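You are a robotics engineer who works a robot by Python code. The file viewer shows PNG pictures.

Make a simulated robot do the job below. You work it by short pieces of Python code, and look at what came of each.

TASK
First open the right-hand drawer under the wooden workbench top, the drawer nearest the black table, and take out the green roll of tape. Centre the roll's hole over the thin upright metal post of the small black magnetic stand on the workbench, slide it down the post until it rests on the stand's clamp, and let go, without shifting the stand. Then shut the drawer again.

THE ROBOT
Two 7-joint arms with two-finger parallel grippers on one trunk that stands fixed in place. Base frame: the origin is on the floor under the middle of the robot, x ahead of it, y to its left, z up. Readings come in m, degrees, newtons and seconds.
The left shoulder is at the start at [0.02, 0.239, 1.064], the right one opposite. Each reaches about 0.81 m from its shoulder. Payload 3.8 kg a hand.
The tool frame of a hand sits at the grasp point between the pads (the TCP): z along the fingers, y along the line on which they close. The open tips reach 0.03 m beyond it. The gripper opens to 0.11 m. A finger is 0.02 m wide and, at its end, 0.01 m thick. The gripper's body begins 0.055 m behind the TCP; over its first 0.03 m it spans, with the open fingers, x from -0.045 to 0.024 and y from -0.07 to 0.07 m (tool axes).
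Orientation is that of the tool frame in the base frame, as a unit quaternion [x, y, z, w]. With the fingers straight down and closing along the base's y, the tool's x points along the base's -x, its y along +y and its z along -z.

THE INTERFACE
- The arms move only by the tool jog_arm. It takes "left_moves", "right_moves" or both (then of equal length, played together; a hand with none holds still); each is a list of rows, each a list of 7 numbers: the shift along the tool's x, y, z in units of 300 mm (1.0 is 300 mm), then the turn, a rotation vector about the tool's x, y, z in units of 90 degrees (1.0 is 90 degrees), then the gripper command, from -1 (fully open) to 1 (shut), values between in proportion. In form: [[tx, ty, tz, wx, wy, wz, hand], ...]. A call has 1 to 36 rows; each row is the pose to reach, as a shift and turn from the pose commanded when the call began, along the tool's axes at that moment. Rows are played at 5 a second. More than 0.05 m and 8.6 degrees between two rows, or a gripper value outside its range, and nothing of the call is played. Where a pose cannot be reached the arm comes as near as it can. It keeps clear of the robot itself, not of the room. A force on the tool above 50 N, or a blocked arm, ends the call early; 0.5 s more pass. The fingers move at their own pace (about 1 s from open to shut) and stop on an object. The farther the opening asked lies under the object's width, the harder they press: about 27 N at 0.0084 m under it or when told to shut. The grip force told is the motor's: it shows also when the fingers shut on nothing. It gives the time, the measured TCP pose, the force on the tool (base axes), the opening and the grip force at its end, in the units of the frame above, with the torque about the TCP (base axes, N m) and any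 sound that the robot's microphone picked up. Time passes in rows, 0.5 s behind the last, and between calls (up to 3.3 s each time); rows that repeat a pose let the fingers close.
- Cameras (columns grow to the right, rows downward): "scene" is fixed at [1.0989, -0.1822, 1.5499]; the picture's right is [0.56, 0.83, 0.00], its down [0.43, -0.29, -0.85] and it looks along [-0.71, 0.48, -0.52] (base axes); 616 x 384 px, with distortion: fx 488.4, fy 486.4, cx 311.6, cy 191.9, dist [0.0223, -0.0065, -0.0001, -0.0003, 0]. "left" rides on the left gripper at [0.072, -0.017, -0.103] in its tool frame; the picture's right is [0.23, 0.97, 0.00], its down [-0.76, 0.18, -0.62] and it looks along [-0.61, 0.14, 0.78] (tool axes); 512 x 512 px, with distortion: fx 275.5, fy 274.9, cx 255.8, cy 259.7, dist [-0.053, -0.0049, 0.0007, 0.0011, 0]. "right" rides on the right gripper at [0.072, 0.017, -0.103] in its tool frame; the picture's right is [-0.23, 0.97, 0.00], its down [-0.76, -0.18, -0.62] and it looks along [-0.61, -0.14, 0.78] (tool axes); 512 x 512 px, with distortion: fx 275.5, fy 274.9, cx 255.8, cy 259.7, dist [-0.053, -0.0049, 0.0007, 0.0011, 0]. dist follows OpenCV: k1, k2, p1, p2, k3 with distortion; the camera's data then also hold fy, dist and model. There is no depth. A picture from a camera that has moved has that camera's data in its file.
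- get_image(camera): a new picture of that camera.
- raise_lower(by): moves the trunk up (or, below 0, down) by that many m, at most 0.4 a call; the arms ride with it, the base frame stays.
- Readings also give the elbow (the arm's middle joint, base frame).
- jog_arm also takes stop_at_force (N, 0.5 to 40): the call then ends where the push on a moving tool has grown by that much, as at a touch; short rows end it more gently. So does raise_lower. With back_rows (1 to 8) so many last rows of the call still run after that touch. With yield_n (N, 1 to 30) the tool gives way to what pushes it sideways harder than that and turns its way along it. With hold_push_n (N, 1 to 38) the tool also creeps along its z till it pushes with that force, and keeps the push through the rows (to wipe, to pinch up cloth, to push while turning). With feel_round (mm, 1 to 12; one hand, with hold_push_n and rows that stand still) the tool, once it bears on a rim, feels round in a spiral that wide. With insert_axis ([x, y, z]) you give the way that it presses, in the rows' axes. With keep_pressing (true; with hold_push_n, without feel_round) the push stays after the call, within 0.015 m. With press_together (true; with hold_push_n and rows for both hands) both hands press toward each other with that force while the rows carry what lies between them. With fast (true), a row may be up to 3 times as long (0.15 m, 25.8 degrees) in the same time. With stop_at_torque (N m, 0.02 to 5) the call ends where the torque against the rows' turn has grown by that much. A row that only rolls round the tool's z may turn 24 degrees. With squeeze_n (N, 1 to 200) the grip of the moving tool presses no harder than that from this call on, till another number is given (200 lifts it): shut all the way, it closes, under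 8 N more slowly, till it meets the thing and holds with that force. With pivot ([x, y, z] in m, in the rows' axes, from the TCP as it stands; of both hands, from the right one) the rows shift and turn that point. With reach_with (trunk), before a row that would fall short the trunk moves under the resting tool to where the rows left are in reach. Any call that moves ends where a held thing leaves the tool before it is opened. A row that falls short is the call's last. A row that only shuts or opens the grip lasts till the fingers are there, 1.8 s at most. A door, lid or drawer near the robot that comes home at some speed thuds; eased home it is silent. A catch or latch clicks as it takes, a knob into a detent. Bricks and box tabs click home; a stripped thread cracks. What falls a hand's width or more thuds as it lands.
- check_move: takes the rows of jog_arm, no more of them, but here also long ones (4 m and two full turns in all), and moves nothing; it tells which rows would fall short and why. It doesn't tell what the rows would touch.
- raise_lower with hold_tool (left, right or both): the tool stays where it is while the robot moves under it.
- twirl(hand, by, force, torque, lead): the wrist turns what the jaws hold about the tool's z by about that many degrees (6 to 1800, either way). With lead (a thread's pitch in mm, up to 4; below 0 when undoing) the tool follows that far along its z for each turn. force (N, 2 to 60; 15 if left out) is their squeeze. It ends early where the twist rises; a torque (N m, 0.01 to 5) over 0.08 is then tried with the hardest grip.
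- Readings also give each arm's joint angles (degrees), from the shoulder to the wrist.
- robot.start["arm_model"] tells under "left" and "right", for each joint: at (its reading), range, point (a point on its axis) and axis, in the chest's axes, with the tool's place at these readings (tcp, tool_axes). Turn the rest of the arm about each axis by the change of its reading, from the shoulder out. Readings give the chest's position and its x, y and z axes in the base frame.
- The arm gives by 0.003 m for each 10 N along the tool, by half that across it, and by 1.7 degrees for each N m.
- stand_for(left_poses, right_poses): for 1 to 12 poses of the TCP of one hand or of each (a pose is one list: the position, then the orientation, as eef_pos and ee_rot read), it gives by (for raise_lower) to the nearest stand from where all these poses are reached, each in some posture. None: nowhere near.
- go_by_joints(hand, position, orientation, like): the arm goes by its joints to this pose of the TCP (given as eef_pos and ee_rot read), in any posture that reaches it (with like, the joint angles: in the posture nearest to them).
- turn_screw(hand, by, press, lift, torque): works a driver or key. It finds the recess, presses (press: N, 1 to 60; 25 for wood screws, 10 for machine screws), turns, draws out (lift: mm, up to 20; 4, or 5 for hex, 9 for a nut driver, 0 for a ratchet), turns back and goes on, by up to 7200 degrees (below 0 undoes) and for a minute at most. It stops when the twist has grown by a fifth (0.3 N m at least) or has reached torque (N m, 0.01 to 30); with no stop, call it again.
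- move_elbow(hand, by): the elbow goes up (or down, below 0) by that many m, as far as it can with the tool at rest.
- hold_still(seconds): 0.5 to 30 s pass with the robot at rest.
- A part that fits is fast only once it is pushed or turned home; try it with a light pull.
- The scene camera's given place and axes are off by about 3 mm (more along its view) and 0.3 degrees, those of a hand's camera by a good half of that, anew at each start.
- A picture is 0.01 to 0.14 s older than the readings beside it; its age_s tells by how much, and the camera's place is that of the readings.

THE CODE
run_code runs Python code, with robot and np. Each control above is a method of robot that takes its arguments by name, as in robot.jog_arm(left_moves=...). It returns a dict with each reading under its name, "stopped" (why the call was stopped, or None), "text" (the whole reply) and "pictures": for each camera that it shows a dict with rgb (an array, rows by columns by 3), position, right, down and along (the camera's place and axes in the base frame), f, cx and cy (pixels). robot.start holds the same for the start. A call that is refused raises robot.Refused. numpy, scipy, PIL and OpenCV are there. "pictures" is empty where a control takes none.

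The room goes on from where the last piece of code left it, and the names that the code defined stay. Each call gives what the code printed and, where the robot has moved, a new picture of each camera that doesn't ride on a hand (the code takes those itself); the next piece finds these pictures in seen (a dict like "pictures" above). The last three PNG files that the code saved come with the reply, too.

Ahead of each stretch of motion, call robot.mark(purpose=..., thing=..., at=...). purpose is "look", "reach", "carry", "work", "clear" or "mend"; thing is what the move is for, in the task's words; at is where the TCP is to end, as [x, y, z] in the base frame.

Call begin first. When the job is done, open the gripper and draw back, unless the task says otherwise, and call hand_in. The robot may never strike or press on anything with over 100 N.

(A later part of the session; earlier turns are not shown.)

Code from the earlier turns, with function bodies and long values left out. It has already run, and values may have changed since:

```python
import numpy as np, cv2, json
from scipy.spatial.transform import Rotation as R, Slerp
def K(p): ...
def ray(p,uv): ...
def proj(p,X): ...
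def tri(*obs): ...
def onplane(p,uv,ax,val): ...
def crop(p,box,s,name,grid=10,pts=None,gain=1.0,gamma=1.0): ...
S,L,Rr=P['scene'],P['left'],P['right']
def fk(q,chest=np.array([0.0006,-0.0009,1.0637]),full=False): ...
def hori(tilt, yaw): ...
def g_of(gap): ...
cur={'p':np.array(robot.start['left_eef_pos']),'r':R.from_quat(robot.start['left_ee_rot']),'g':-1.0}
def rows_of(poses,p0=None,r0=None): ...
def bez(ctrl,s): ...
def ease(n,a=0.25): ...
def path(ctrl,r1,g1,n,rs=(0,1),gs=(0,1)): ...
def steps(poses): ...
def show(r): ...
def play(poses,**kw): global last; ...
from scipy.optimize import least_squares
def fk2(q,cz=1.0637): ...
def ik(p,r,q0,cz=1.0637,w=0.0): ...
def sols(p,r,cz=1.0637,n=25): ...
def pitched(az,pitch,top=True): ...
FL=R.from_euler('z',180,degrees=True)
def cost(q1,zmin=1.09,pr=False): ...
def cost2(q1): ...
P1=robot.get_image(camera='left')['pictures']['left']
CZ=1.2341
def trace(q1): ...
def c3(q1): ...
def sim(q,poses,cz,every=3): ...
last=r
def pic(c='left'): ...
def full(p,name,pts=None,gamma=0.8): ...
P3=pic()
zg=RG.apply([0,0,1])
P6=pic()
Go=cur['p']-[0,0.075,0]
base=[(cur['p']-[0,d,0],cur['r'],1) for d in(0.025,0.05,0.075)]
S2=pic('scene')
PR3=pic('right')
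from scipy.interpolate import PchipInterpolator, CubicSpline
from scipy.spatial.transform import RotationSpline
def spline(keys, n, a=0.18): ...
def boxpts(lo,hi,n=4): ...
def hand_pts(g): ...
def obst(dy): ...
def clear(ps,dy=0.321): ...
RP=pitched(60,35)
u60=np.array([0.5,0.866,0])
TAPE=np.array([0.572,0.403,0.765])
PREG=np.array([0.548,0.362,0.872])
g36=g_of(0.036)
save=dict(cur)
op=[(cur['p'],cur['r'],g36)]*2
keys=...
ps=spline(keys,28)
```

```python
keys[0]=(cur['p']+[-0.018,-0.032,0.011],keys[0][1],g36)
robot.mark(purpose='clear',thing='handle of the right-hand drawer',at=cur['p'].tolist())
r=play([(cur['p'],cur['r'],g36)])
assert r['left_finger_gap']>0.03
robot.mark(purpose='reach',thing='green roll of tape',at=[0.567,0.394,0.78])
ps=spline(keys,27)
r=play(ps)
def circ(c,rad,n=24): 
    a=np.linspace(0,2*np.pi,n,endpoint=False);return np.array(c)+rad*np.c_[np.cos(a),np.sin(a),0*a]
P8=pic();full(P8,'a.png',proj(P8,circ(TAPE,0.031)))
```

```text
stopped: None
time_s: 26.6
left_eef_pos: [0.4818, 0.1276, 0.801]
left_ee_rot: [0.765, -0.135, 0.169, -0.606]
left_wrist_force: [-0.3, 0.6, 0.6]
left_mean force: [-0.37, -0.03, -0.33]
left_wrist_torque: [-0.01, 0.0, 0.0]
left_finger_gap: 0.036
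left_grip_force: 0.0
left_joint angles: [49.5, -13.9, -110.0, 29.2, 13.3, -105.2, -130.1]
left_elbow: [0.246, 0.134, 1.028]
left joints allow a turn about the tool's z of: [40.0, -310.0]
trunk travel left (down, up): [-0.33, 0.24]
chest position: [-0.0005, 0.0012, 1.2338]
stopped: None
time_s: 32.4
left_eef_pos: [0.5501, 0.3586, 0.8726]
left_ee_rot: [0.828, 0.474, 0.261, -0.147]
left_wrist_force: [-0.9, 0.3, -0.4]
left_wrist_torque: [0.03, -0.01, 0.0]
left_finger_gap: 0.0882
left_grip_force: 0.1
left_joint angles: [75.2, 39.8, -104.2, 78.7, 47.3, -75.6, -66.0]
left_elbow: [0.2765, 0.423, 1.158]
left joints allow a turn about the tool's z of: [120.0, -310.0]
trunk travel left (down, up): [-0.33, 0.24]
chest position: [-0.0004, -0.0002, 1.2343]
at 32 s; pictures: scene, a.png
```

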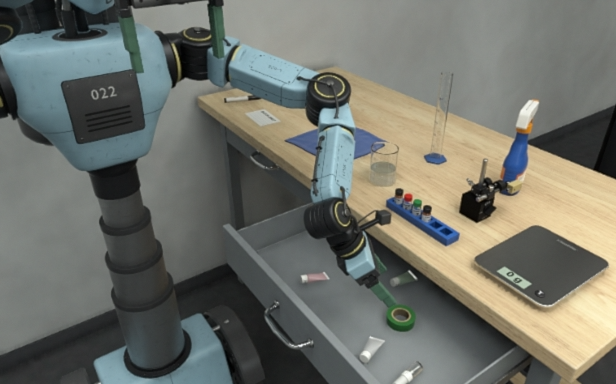

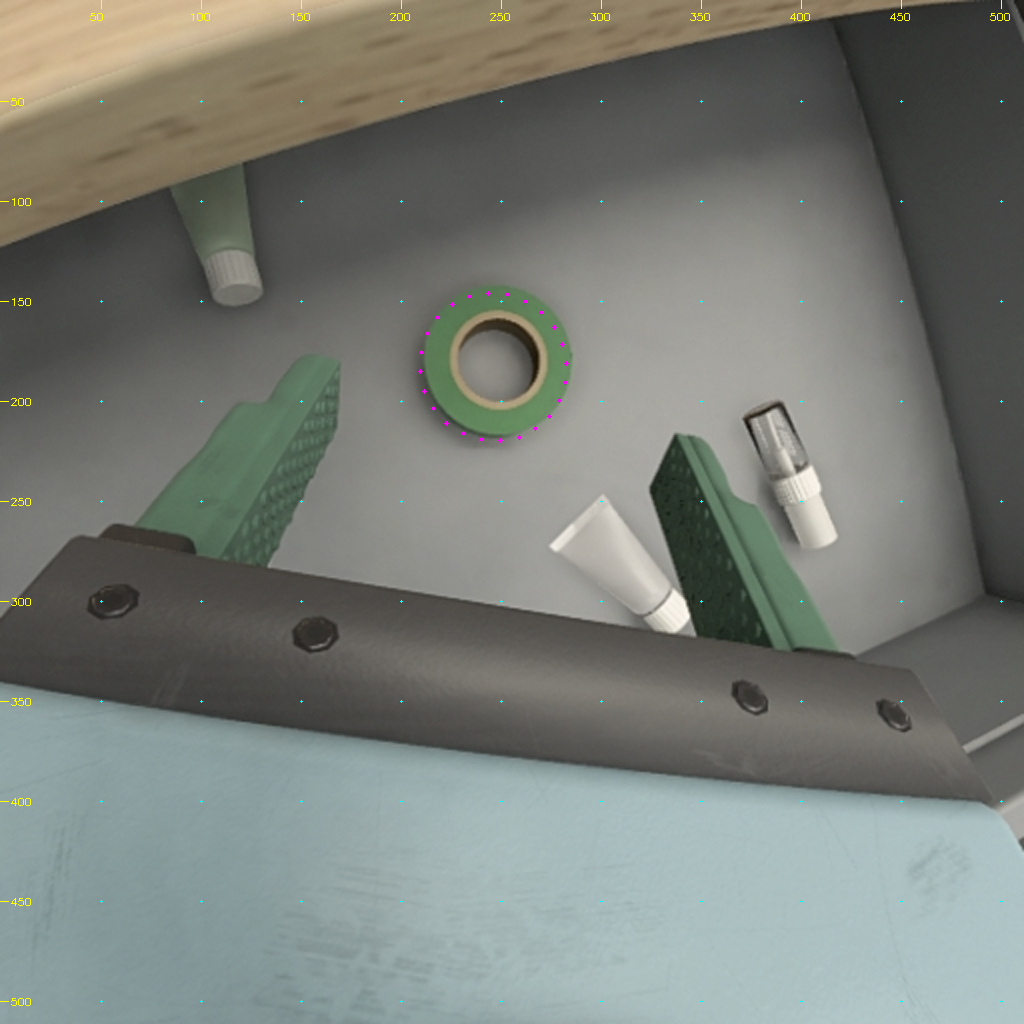

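```python
from scipy.ndimage import map_coordinates, gaussian_filter
def sync(r=None):
    r=r or last;cur.update(p=np.array(r['left_eef_pos']),r=R.from_quat(r['left_ee_rot']))
sync()
def ring_edge(p,c,r0,r1,ch=0,sign=-1,angs=None):
    im=gaussian_filter(p['rgb'][...,ch].astype(float),0.7);out=[]
    for a in (np.radians(np.arange(0,360,6)) if angs is None else np.radians(angs)):
        rr=np.arange(r0,r1,0.1);v=map_coordinates(im,[c[1]+rr*np.sin(a),c[0]+rr*np.cos(a)],order=3)
        k=np.argmax(sign*np.gradient(v));out.append((c[0]+rr[k]*np.cos(a),c[1]+rr[k]*np.sin(a)))
    return np.array(out)
def fitcirc(p,uv,z):
    X=np.array([onplane(p,u,2,z) for u in uv])[:,:2]
    s=least_squares(lambda c:np.linalg.norm(X-c[:2],axis=1)-c[2],np.r_[X.mean(0),0.02],loss='soft_l1',f_scale=3e-4)
    return s.x,np.median(np.abs(s.fun))
E8=ring_edge(P8,(248.3,179),21.5,28)
for z in (0.76,0.765,0.77):print(z,fitcirc(P8,E8,z))
c8=fitcirc(P8,E8,0.765)[0];uv8=proj(P8,[c8[0],c8[1],0.765])[0]
print(tri((P8,uv8),(S2,(400.7,314))),tri((P8,uv8),(PR3,(410.2,123.7))))
print('bench edge',[onplane(P8,uv,2,0.865) for uv in [(0,121),(150,70),(300,21)]])
TAPE=np.array([c8[0],c8[1],0.765])
GT=np.r_[TAPE[:2]-0.011*u60[:2],0.779];print(GT)
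mid=GT+[-0.004,-0.007,0.028]
ps=path([mid],RP,g_of(0.088),8);clear(ps+[(GT,RP,g_of(0.088))])
r=play(ps)
P9=pic();full(P9,'a.png',proj(P9,circ(TAPE,c8[2])))
```

```text
0.76 (array([0.5759, 0.4057, 0.0211]), np.float64(4.8056694459954266e-05))
0.765 (array([0.575 , 0.4049, 0.0206]), np.float64(4.706551811096624e-05))
0.77 (array([0.5741, 0.4041, 0.0202]), np.float64(4.6073538422598814e-05))
(array([0.5746, 0.4051, 0.7748]), [0.0021568598814225093, 0.0021568598814224707]) (array([0.5764, 0.4071, 0.7534]), [0.0006696242929667703, 0.0006696242929666344])
bench edge [array([0.4584, 0.4515, 0.865 ]), array([0.5307, 0.4511, 0.865 ]), array([0.608 , 0.4553, 0.865 ])]
[0.5695 0.3954 0.779 ]
{('fingers', 'top'): (0.0373, 0), ('body', 'top'): (0.0319, 7), ('fingers', 'floor'): (0.0027, 8), ('cam', 'top'): (0.0125, 8)}
stopped: None
time_s: 34.3
left_eef_pos: [0.564, 0.3892, 0.807]
left_ee_rot: [0.826, 0.476, 0.263, -0.149]
left_wrist_force: [0.6, -0.1, 0.2]
left_wrist_torque: [0.01, -0.02, 0.04]
left_finger_gap: 0.0882
left_grip_force: 0.1
left_joint angles: [68.9, 34.4, -106.0, 61.7, 46.9, -64.1, -69.1]
left_elbow: [0.2818, 0.3948, 1.124]
left joints allow a turn about the tool's z of: [110.0, -310.0]
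trunk travel left (down, up): [-0.33, 0.24]
chest position: [-0.0003, -0.0002, 1.2342]
at 34 s; pictures: scene, a.png
```

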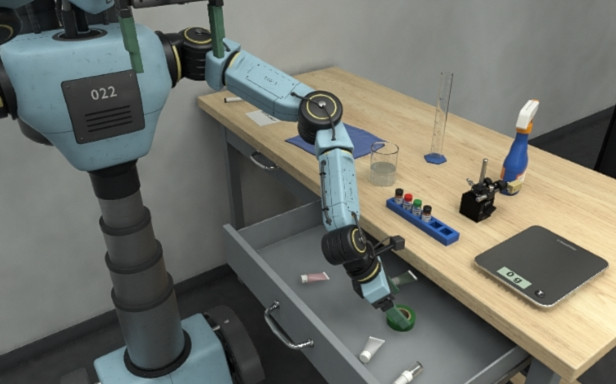

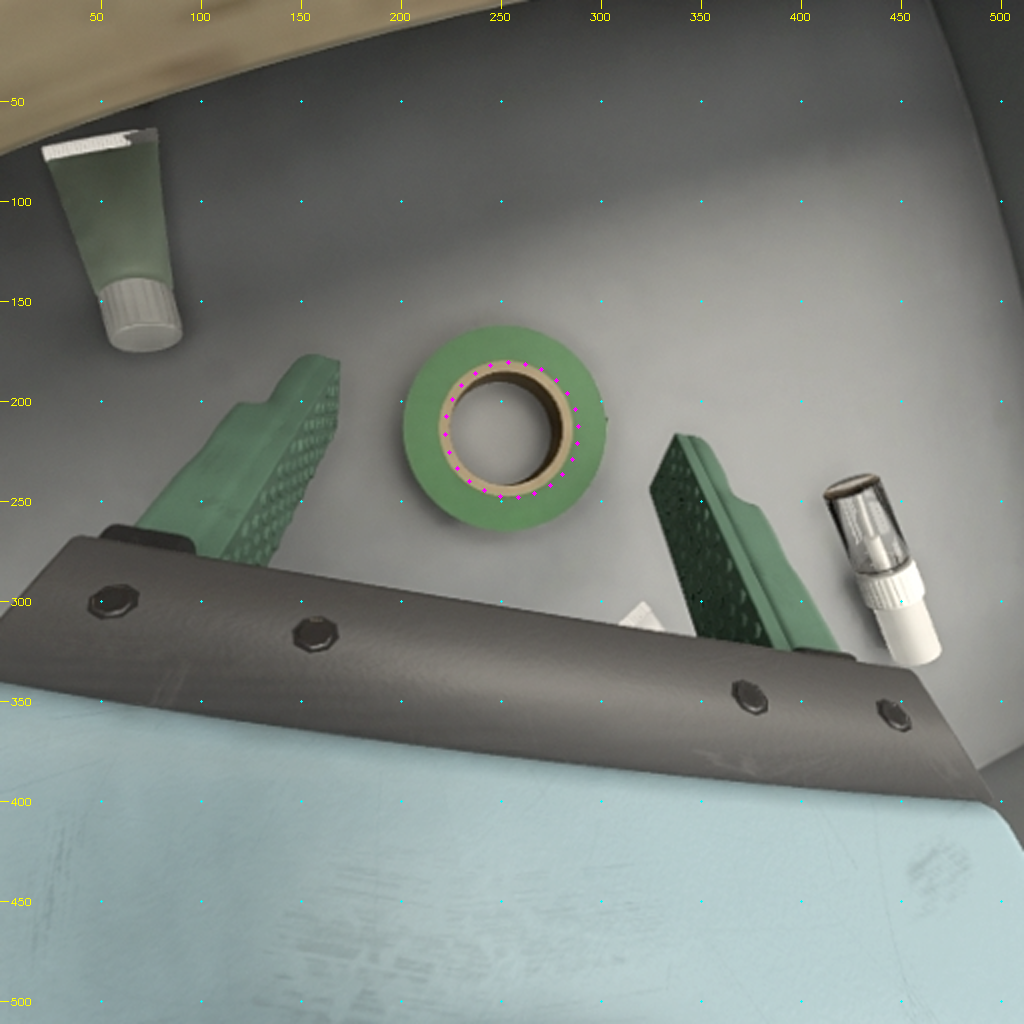

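```python
E9=ring_edge(P9,(252.5,213.5),30,38)
for z in (0.76,0.765,0.77,0.775):print(z,np.round(fitcirc(P8,E8,z)[0]*1000,2),np.round(fitcirc(P9,E9,z)[0]*1000,2))
print('outer',fitcirc(P9,ring_edge(P9,(252.5,213.5),46,56,ch=2,sign=1,angs=np.arange(-60,90,6)),0.767))
Ei=ring_edge(P9,(252.5,213.5),26,31,sign=1,angs=np.arange(-150,80,6));print('inner',np.round(fitcirc(P9,Ei,0.767)[0]*1000,2))
Eb=ring_edge(P9,(250,215.5),22,27.5,ch=2,sign=-1,angs=np.arange(-150,80,6))
for z in (0.742,0.746,0.75):print('bottom',z,np.round(fitcirc(P9,Eb,z)[0]*1000,2))
print('tube corner',tri((P8,(301,246.5)),(P9,(321,299.5))))
print('bottle',tri((P8,(398,243)),(P9,(445,291))),'cap',tri((P8,(118,145.5)),(P9,(72,167.5))))
```

```text
0.76 [575.86 405.74  21.09] [574.17 405.96  21.3 ]
0.765 [574.98 404.92  20.65] [573.42 405.72  20.68]
0.77 [574.11 404.11  20.21] [572.67 405.48  20.07]
0.775 [573.23 403.3   19.76] [571.92 405.24  19.46]
outer (array([0.573 , 0.4057, 0.0312]), np.float64(4.8796621731558854e-05))
inner [573.09 405.62  17.31]
bottom 0.742 [574.1  405.96  17.84]
bottom 0.746 [573.56 405.78  17.47]
bottom 0.75 [573.02 405.61  17.1 ]
tube corner (array([0.6024, 0.3342, 0.75  ]), [0.0007170765969842846, 0.0007170765969842903])
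bottle (array([0.6978, 0.304 , 0.7508]), [0.00010155171563088481, 0.00010155171563104507]) cap (array([0.4846, 0.4631, 0.769 ]), [0.0004210098168861849, 0.00042100981688610007])
at 34 s; pictures: none, as the robot has not moved
```

```python
sync()
TAPE=np.array([0.5733,0.4057,0.766])
GT=np.r_[TAPE[:2]-0.0105*u60[:2],0.781]
robot.mark(purpose='reach',thing='green roll of tape',at=GT.tolist())
r=play(path([GT],RP,g_of(0.08),5),stop_at_force=4)
P10=pic()
c=proj(P10,TAPE)[0];E10=ring_edge(P10,c,35,46)
for z in (0.762,0.766,0.77):print(z,np.round(fitcirc(P9,E9,z)[0]*1000,2),np.round(fitcirc(P10,E10,z)[0]*1000,2))
full(P10,'a.png',E10)
```

```text
stopped: None
time_s: 36.0
left_eef_pos: [0.5699, 0.3955, 0.7813]
left_ee_rot: [0.824, 0.479, 0.261, -0.15]
left_wrist_force: [-0.6, -0.3, -0.3]
left_wrist_torque: [0.0, 0.0, 0.01]
left_finger_gap: 0.0812
left_grip_force: 0.1
left_joint angles: [65.7, 31.0, -105.4, 53.6, 47.3, -60.1, -70.9]
left_elbow: [0.2827, 0.3837, 1.1087]
left joints allow a turn about the tool's z of: [110.0, -300.0]
trunk travel left (down, up): [-0.33, 0.24]
chest position: [-0.0003, -0.0001, 1.2342]
0.762 [573.87 405.86  21.05] [575.65 404.72  21.14]
0.766 [573.27 405.67  20.56] [575.05 404.68  20.56]
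0.77 [572.67 405.48  20.07] [574.45 404.64  19.98]
at 36 s; pictures: scene, a.png
```

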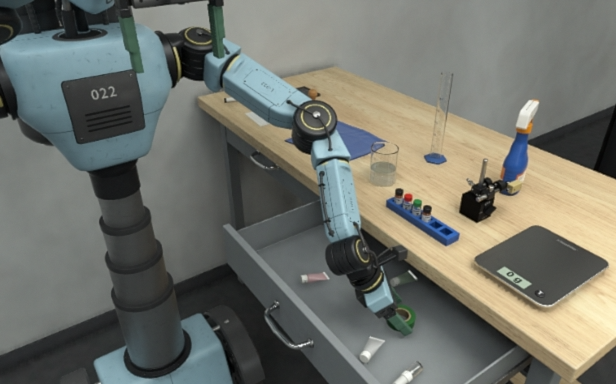

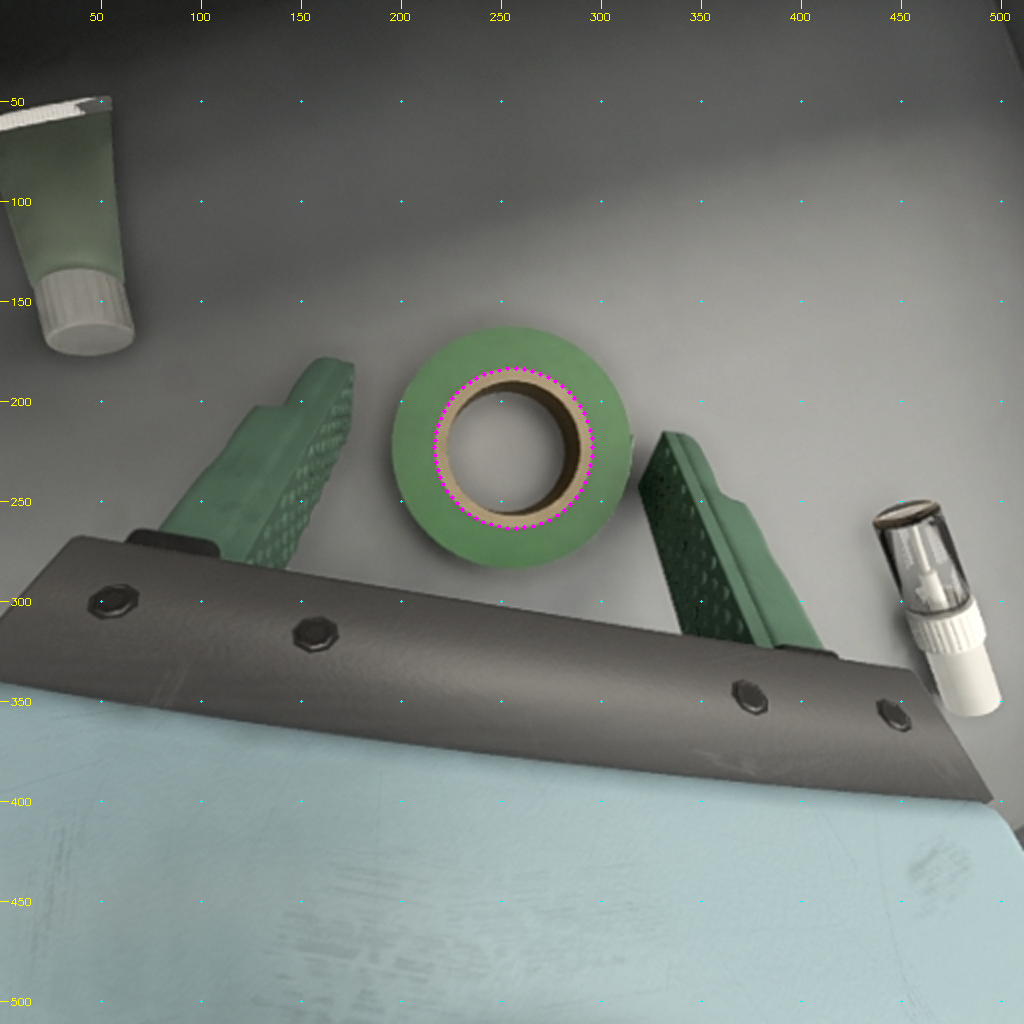

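```python
r=play([(cur['p'],cur['r'],1.0)],squeeze_n=22)
P11=pic();c=proj(P11,TAPE)[0];E11=ring_edge(P11,c,35,46);c11=fitcirc(P11,E11,0.766);print(c11)
Rm=R.from_quat(r['left_ee_rot']);print('roll top centre in tool',Rm.inv().apply(np.r_[c11[0][:2],0.766]-r['left_eef_pos']))
full(P11,'a.png',E11)
print('post',tri((P3,(9.8,93)),(L,(347.6,296.5)),(P1,(347.6,296.5)),(P6,(45,135.5))))
print('clamp top',onplane(P3,(73,106),1,0.648),'screw',onplane(P3,(62,79),1,0.655),'T',onplane(P3,(65,132),1,0.67))
```

```text
stopped: None
time_s: 37.1
left_eef_pos: [0.5699, 0.3955, 0.7813]
left_ee_rot: [0.824, 0.479, 0.261, -0.15]
left_wrist_force: [0.2, -0.1, -0.4]
left_mean force: [0.18, 0.25, -0.13]
left_wrist_torque: [0.05, -0.01, 0.02]
left_finger_gap: 0.0593
left_grip_force: 21.4
left_joint angles: [65.7, 31.0, -105.4, 53.6, 47.3, -60.1, -70.9]
left_elbow: [0.2827, 0.3837, 1.1087]
left joints allow a turn about the tool's z of: [110.0, -300.0]
trunk travel left (down, up): [-0.33, 0.24]
chest position: [-0.0004, -0.0001, 1.2342]
(array([0.5734, 0.4062, 0.0206]), np.float64(3.127634697102505e-05))
roll top centre in tool [ 0.0003 -0.0023  0.0189]
post (array([0.5294, 0.6622, 1.0484]), [0.0006323959474084657, 0.0013566334975835606, 0.002854909527462271, 0.003415981791623961])
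clamp top [0.5293 0.648  0.9798] screw [0.5573 0.655  0.9953] T [0.4996 0.67   0.9893]
at 37 s; pictures: scene, a.png
```

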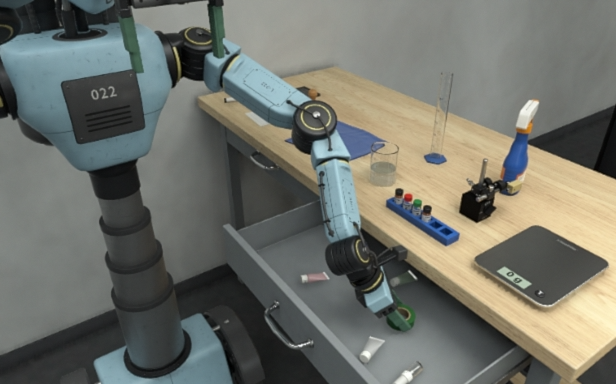

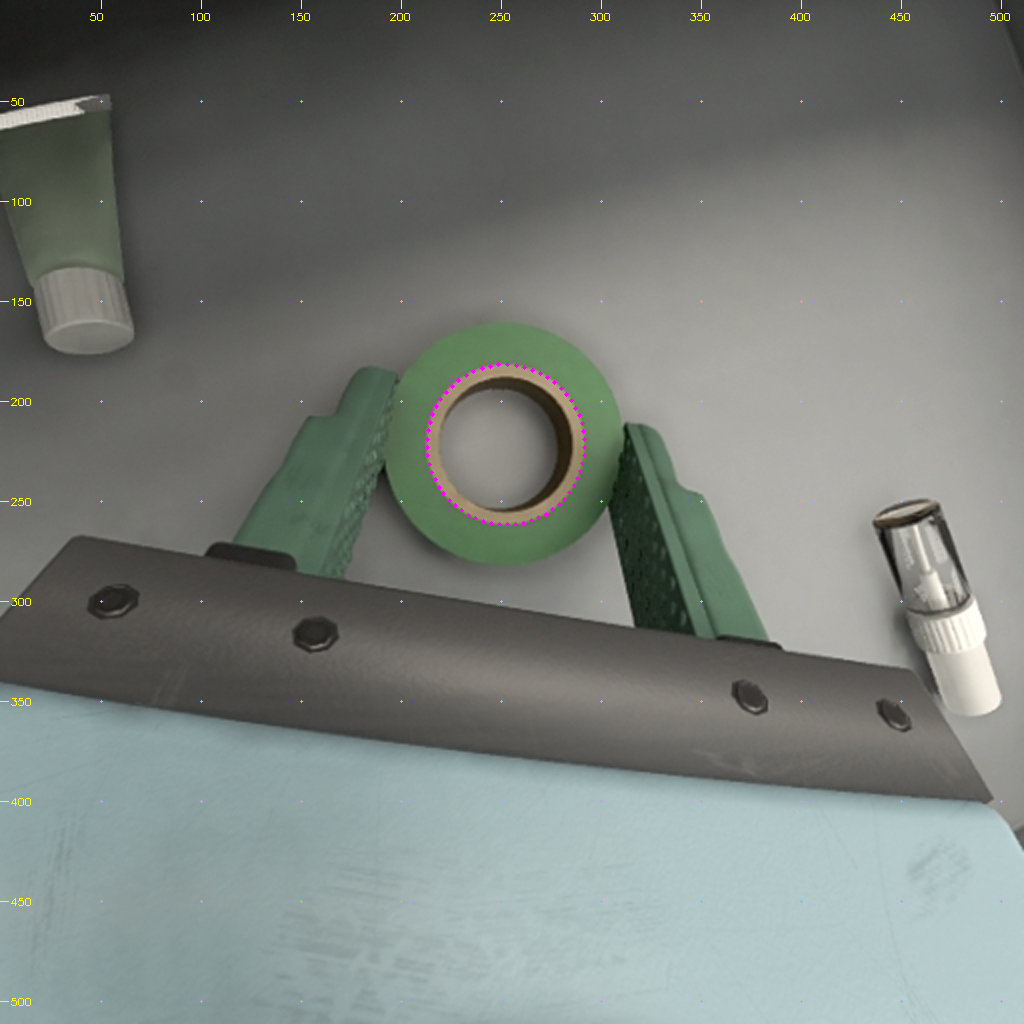

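```python
sync()
POST=np.array([0.529,0.662,1.049])
RQ=R.from_euler('z',-10,degrees=True)*cur['r']
off=np.array([0,0,0.019])
AB=POST+[0,0,0.04]-RQ.apply(off);print(AB)
sl=Slerp([0,1],R.concatenate([cur['r'],RQ]))
keys=[(cur['p']+[-0.004,-0.018,0.06],sl(0.05),1),([0.557,0.385,0.97],sl(0.3),1),([0.54,0.50,1.095],sl(0.7),1),(AB,RQ,1)]
ps=spline(keys,24,0.25);print(steps(ps));clear(ps)
print([np.round(p+r_.apply(off),3).tolist() for p,r_,g in ps])
ck=robot.check_move(left_moves=rows_of(ps+[(AB-[0,0,0.09],RQ,1)]))['text'];print(ck);sim(last['left_joint angles'],ps,CZ)
```

```text
[0.522  0.6536 1.1046]
(np.float64(0.030068519700541238), np.float64(0.6960573549214254))
{('fingers', 'floor'): (0.0072, 0), ('body', 'top'): (0.0322, 2), ('cam', 'top'): (0.017, 0), ('fingers', 'top'): (0.0435, 7), ('fingers', 'post'): (0.0242, 23)}
[[0.575, 0.404, 0.768], [0.575, 0.402, 0.775], [0.574, 0.398, 0.786], [0.573, 0.393, 0.802], [0.572, 0.388, 0.823], [0.57, 0.383, 0.849], [0.568, 0.381, 0.878], [0.566, 0.383, 0.907], [0.564, 0.388, 0.935], [0.562, 0.398, 0.963], [0.56, 0.411, 0.99], [0.557, 0.427, 1.015], [0.554, 0.447, 1.037], [0.551, 0.469, 1.057], [0.548, 0.493, 1.072], [0.545, 0.519, 1.083], [0.542, 0.546, 1.09], [0.539, 0.574, 1.093], [0.536, 0.601, 1.093], [0.533, 0.623, 1.092], [0.531, 0.64, 1.091], [0.53, 0.652, 1.09], [0.529, 0.66, 1.089], [0.529, 0.662, 1.089]]
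every row is in reach
   [0.569 0.389 0.802] [  68   33 -105   59   47  -63  -70] 0.0 elbow [0.28 0.39 1.12]
   [0.564 0.374 0.865] [  75   38 -105   73   48  -72  -69] 0.0 elbow [0.28 0.42 1.16]
   [0.559 0.379 0.951] [  83   45 -103   85   51  -80  -73] 0.0 elbow [0.27 0.45 1.2 ]
   [0.551 0.418 1.031] [  91   54 -100   90   55  -84  -83] 0.0 elbow [0.24 0.48 1.23]
   [0.542 0.484 1.088] [ 97  61 -98  89  59 -83 -96] 0.0 elbow [0.2  0.51 1.25]
   [0.532 0.566 1.108] [  99   68  -97   82   61  -78 -111] 0.0 elbow [0.17 0.52 1.25]
   [0.525 0.631 1.106] [  99   70  -97   73   64  -71 -122] 0.0 elbow [0.16 0.53 1.25]
   [0.522 0.654 1.105] [  98   70  -97   69   65  -69 -127] 0.0 elbow [0.16 0.53 1.25]
at 37 s; pictures: scene
```

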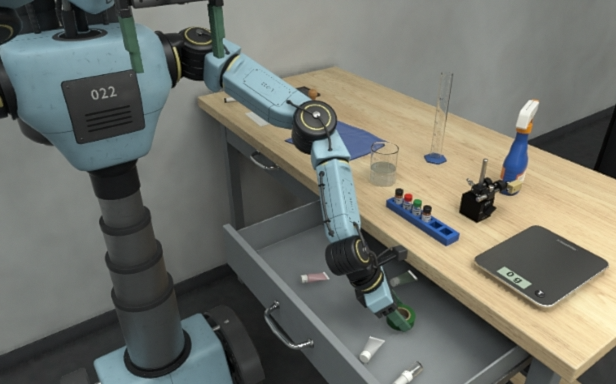

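```python
robot.mark(purpose='carry',thing='green roll of tape (over the post of the magnetic stand)',at=AB.tolist())
r=play(ps)
P12=pic();full(P12,'a.png',np.vstack([E11,proj(P12,POST)]))
crop(P12,(170,130,340,300),6,'b.png',gamma=0.6,pts=proj(P12,POST))
S3=pic('scene');crop(S3,(430,100,550,230),8,'c.png',gamma=0.7)
```

```text
stopped: None
time_s: 42.2
left_eef_pos: [0.5235, 0.6535, 1.1054]
left_ee_rot: [0.864, 0.404, 0.272, -0.13]
left_wrist_force: [-0.3, 0.1, -1.5]
left_wrist_torque: [0.0, 0.02, -0.02]
left_finger_gap: 0.0593
left_grip_force: 20.7
left_joint angles: [99.7, 69.9, -98.9, 68.5, 65.5, -69.0, -126.8]
left_elbow: [0.1553, 0.5322, 1.2517]
left joints allow a turn about the tool's z of: [40.0, -300.0]
trunk travel left (down, up): [-0.33, 0.24]
chest position: [-0.0001, -0.0001, 1.2333]
at 42 s; pictures: scene, a.png, b.png, c.png
```

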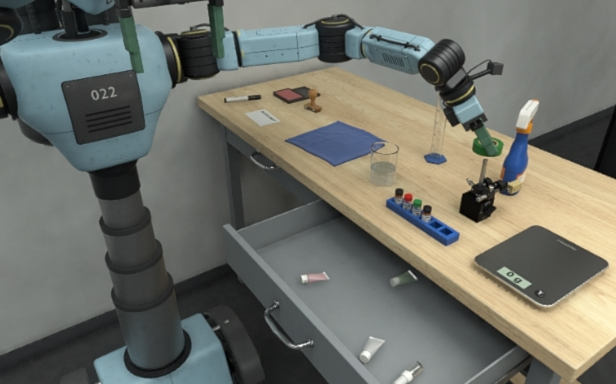

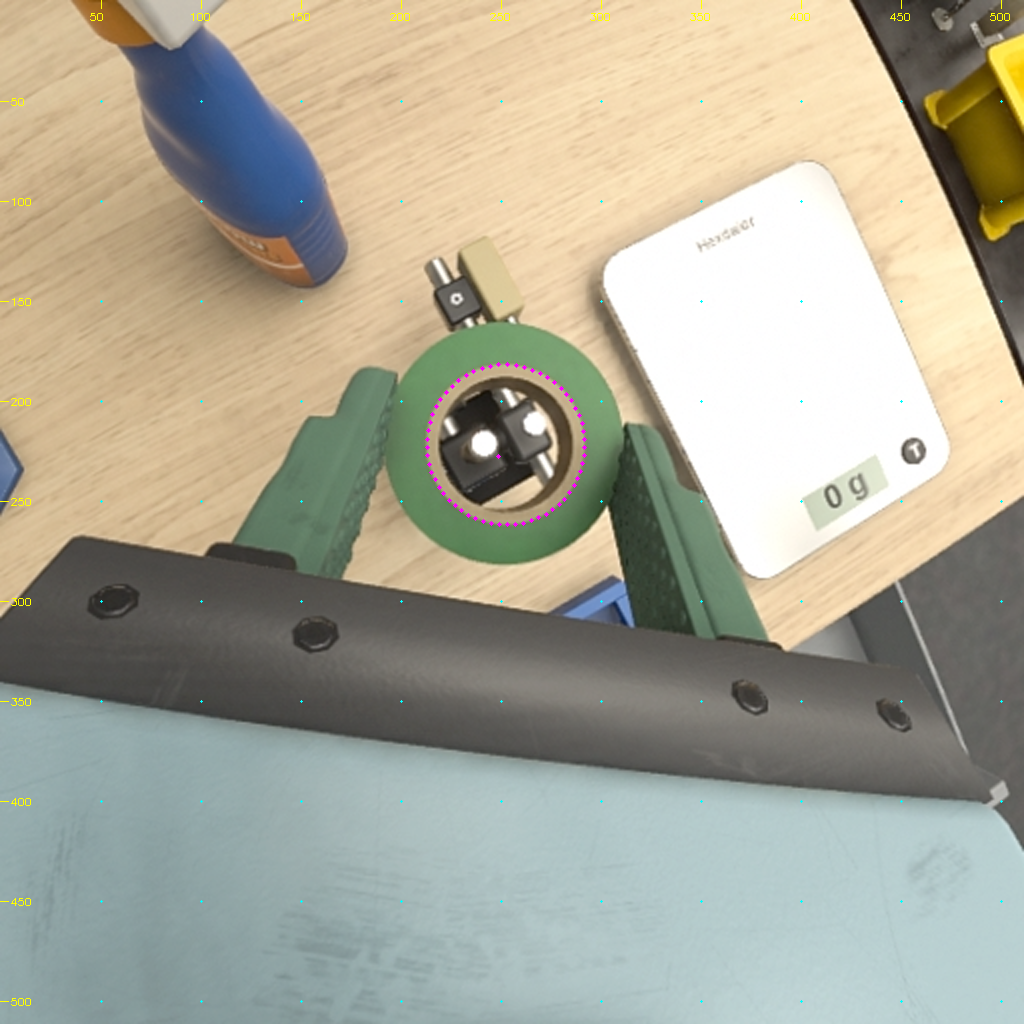

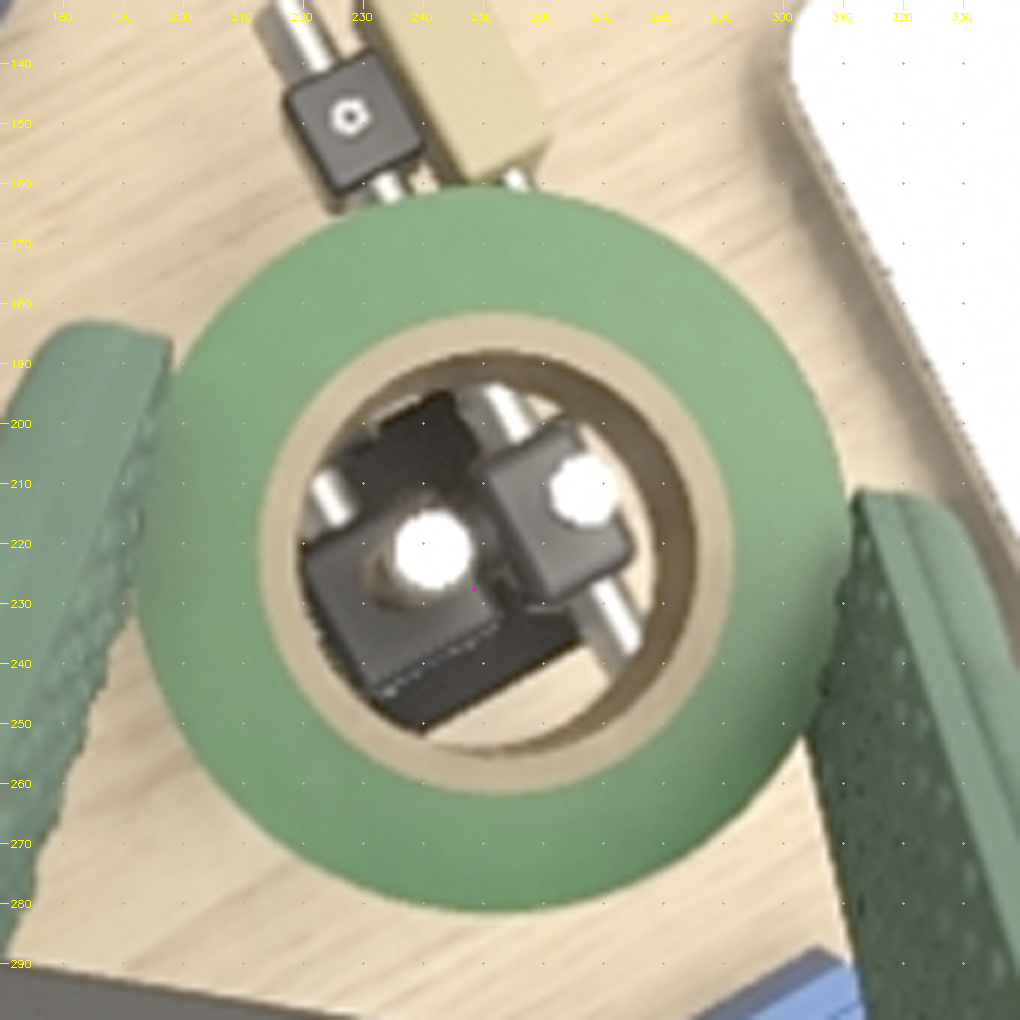

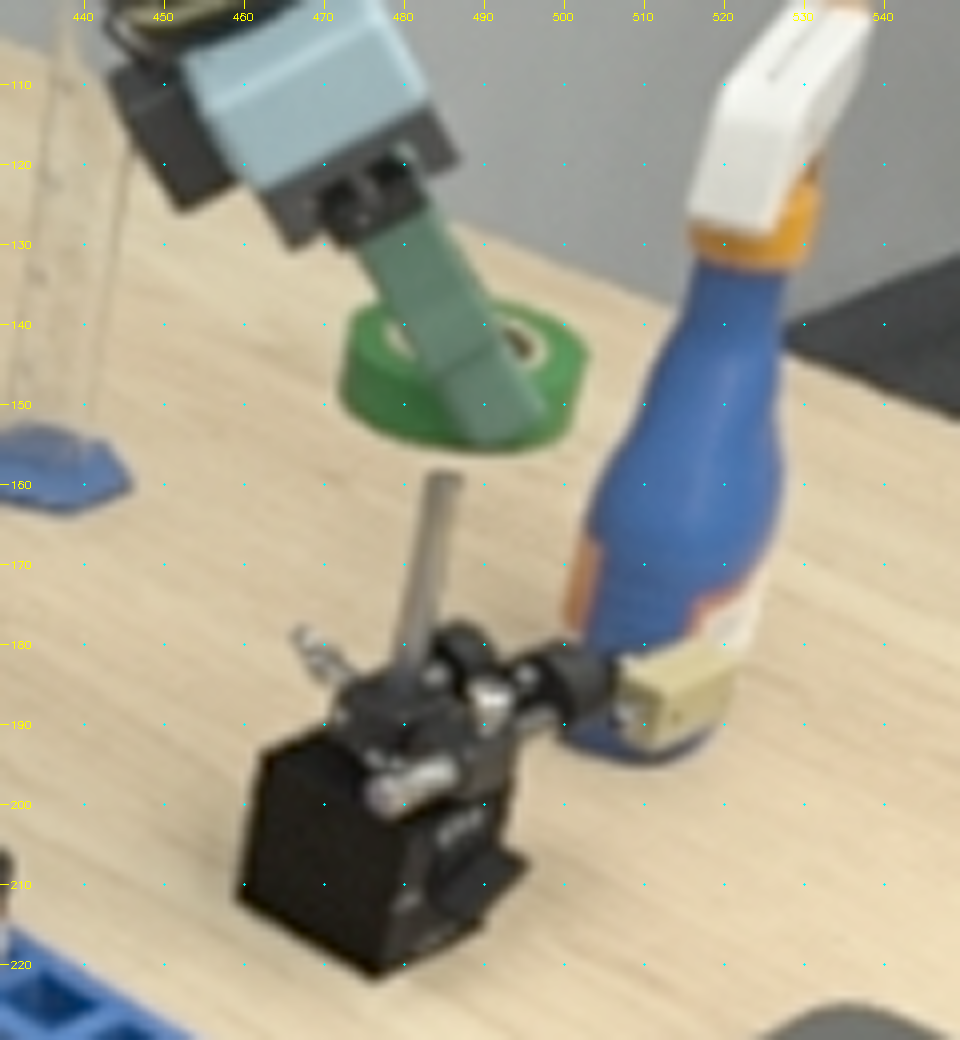

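```python
sync()
zt_=(cur['p']+cur['r'].apply(off))[2]
E12=ring_edge(P12,(252.3,221.5),35,46);c12=fitcirc(P12,E12,zt_)[0];print(zt_,c12)
pt=onplane(P12,(241.7,221),2,1.049);print('post',pt,'delta',pt[:2]-c12[:2])
print('screw',onplane(P12,(266.7,211),2,0.995))
print('clamp',[onplane(P12,uv,2,0.981) for uv in [(220,221),(233,244),(252,233)]])
print('block',[onplane(P12,uv,2,0.981) for uv in [(250,207),(262,230),(275,221),(264,200)]])
print('knob1',tri((S,(486.5,179)),(L,(352,275))),'knob2',tri((S,(500,182)),(L,(352,286))))
```

```text
1.0898515348852083 [0.528  0.6638 0.0206]
post [0.5272 0.668  1.049 ] delta [-0.0008  0.0041]
screw [0.5558 0.6663 0.995 ]
clamp [array([0.5168, 0.6789, 0.981 ]), array([0.5168, 0.6551, 0.981 ]), array([0.5369, 0.6554, 0.981 ])]
block [array([0.5468, 0.6769, 0.981 ]), array([0.5463, 0.6534, 0.981 ]), array([0.5609, 0.6548, 0.981 ]), array([0.5612, 0.6764, 0.981 ])]
knob1 (array([0.5248, 0.6859, 0.9955]), [0.003407840806020362, 0.0034078408060204974]) knob2 (array([0.551 , 0.6988, 0.9955]), [0.0038736003515181623, 0.0038736003515179532])
at 42 s; pictures: none, as the robot has not moved
```

```python
C=cur['p']+[-0.0008,0.0041,0]
robot.mark(purpose='carry',thing='green roll of tape (down the post onto the clamp)',at=[C[0],C[1],1.028])
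ps=[]
for s in ease(9,0.3):
    z=cur['p'][2]+(1.041-cur['p'][2])*s;f=min(1,s/0.25)
    ps.append((np.r_[cur['p'][:2]+(C-cur['p'])[:2]*f,z],cur['r'],1.0))
r=play(ps,stop_at_force=3)
P13=pic();crop(P13,(150,110,360,320),5,'b.png',gamma=0.6,pts=E11)
S3=pic('scene');crop(S3,(430,120,550,230),8,'c.png',gamma=0.7)
```

```text
stopped: None
time_s: 45.4
left_eef_pos: [0.5219, 0.657, 1.041]
left_ee_rot: [0.864, 0.403, 0.272, -0.13]
left_wrist_force: [0.1, -0.7, -0.1]
left_wrist_torque: [-0.01, -0.01, 0.01]
left_finger_gap: 0.0593
left_grip_force: 20.7
left_joint angles: [91.8, 69.7, -100.0, 67.6, 64.5, -60.8, -122.9]
left_elbow: [0.1594, 0.5305, 1.2324]
left joints allow a turn about the tool's z of: [50.0, -300.0]
trunk travel left (down, up): [-0.33, 0.24]
chest position: [-0.0002, -0.0002, 1.2333]
at 45 s; pictures: scene, b.png, c.png
```

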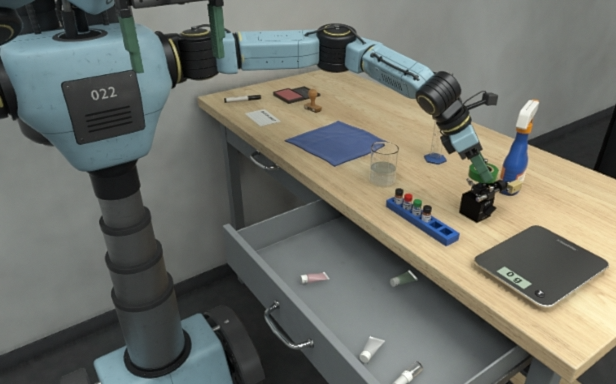

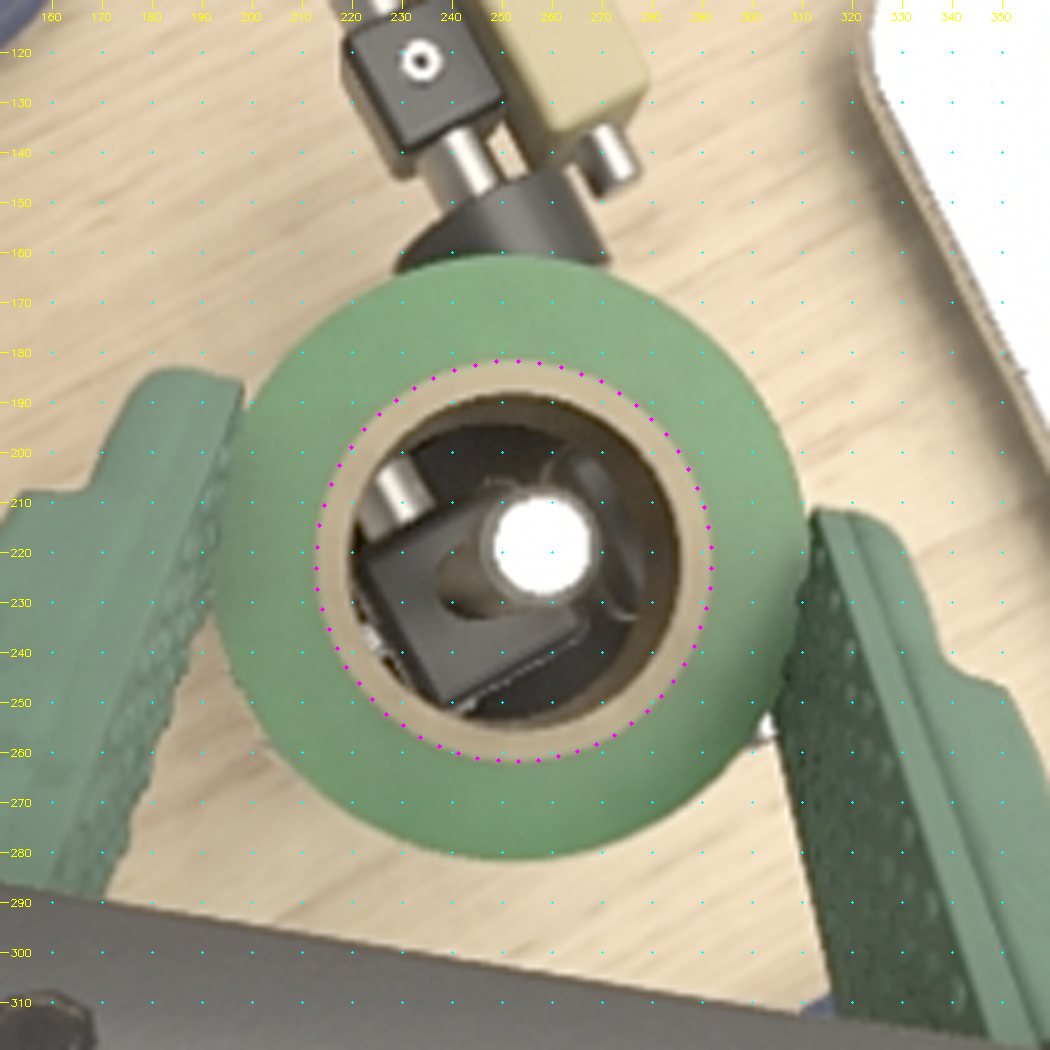

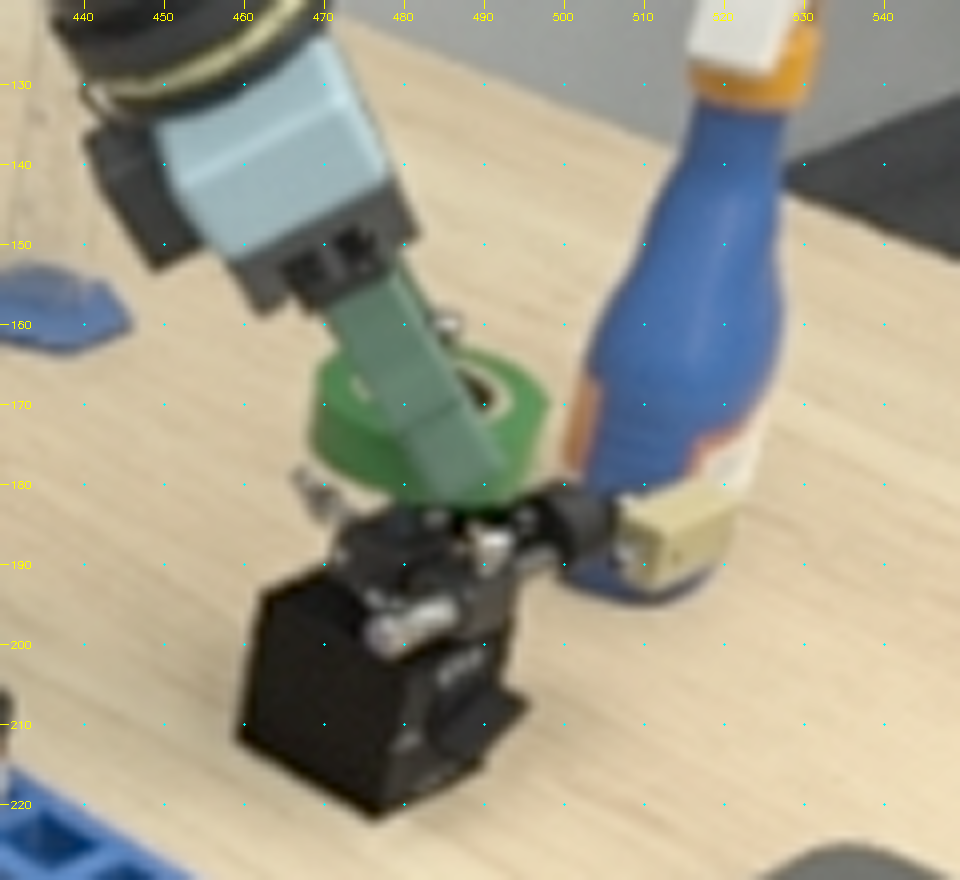

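```python
print(onplane(P13,(258,218.5),2,1.049),fitcirc(P13,E11,1.0254))
sync()
ps=[(cur['p']-[0,0,d],cur['r'],1.0) for d in np.r_[0.003,0.006,np.arange(0.008,0.0301,0.0015)]]
r=play(ps,stop_at_force=2.5)
P14=pic();crop(P14,(150,110,360,320),5,'b.png',gamma=0.6,pts=E11)
S3=pic('scene');crop(S3,(430,120,550,230),8,'c.png',gamma=0.7)
```

```text
[0.5263 0.6683 1.049 ] (array([0.5268, 0.668 , 0.0205]), np.float64(3.5645401960883796e-05))
stopped: stopped in row 8 (left hand): the force on the tool changed by as much as was asked; the commanded pose now lies on the row's line, as far along as the tool got
time_s: 47.5
left_eef_pos: [0.5224, 0.657, 1.0281]
left_ee_rot: [0.864, 0.404, 0.272, -0.13]
left_wrist_force: [0.4, 0.1, 0.0]
left_wrist_torque: [0.02, -0.05, 0.01]
left_finger_gap: 0.0593
left_grip_force: 20.7
left_joint angles: [90.3, 69.5, -100.1, 67.4, 64.2, -59.4, -121.9]
left_elbow: [0.1608, 0.5305, 1.23]
left joints allow a turn about the tool's z of: [50.0, -300.0]
trunk travel left (down, up): [-0.33, 0.24]
chest position: [-0.0003, -0.0003, 1.2333]
stopped in row 8 (left hand): the force on the tool changed by as much as was asked; the commanded pose now lies on the row's line, as far along as the tool got
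at 48 s; pictures: scene, b.png, c.png
```

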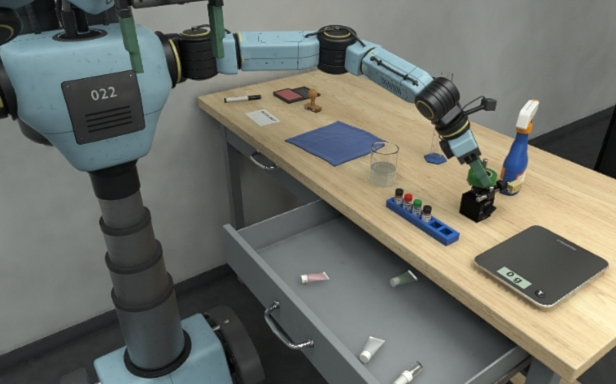

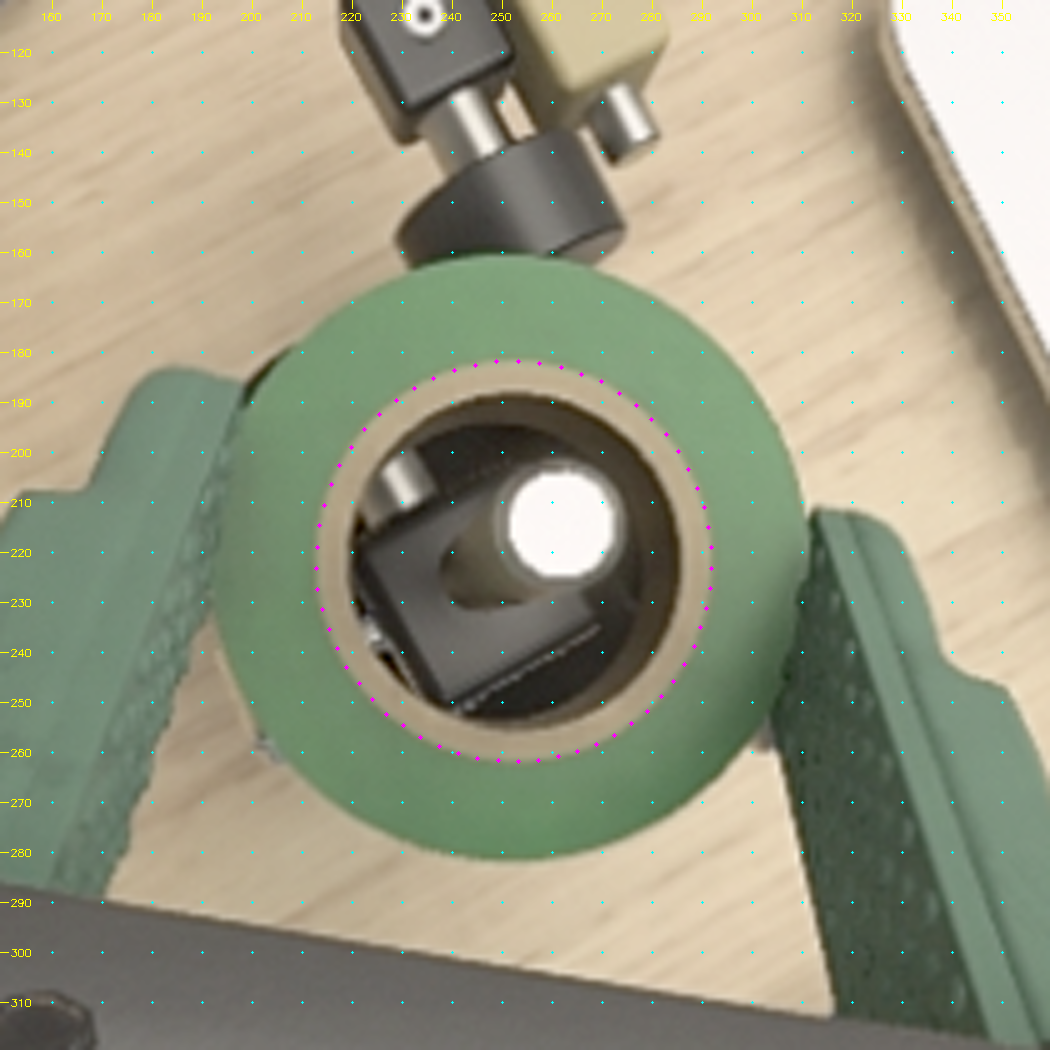

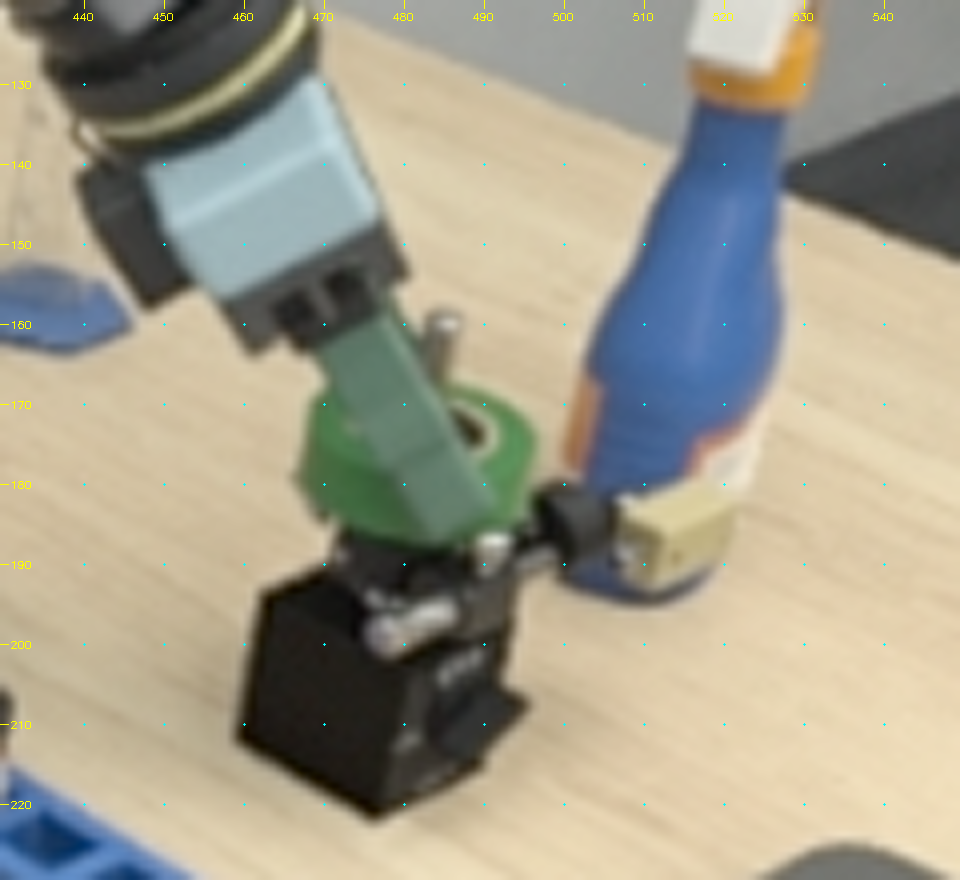

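```python
robot.mark(purpose='clear',thing='green roll of tape',at=cur['p'].tolist())
r=play([(cur['p'],cur['r'],g_of(w)) for w in (0.062,0.072,0.088)])
P15=pic();crop(P15,(130,90,380,340),4,'b.png',gamma=0.6,pts=E11)
S3=pic('scene');crop(S3,(430,120,550,230),8,'c.png',gamma=0.7)
```

```text
stopped: None
time_s: 48.8
left_eef_pos: [0.5227, 0.6568, 1.029]
left_ee_rot: [0.864, 0.404, 0.272, -0.13]
left_wrist_force: [-0.7, 0.2, 0.3]
left_mean force: [-0.05, 0.0, -0.04]
left_wrist_torque: [0.01, -0.03, -0.01]
left_finger_gap: 0.088
left_grip_force: 0.1
left_joint angles: [90.2, 69.4, -100.0, 67.1, 64.3, -59.4, -122.1]
left_elbow: [0.1603, 0.5304, 1.2314]
left joints allow a turn about the tool's z of: [50.0, -300.0]
trunk travel left (down, up): [-0.33, 0.24]
chest position: [-0.0002, -0.0002, 1.2333]
at 49 s; pictures: scene, b.png, c.png
```

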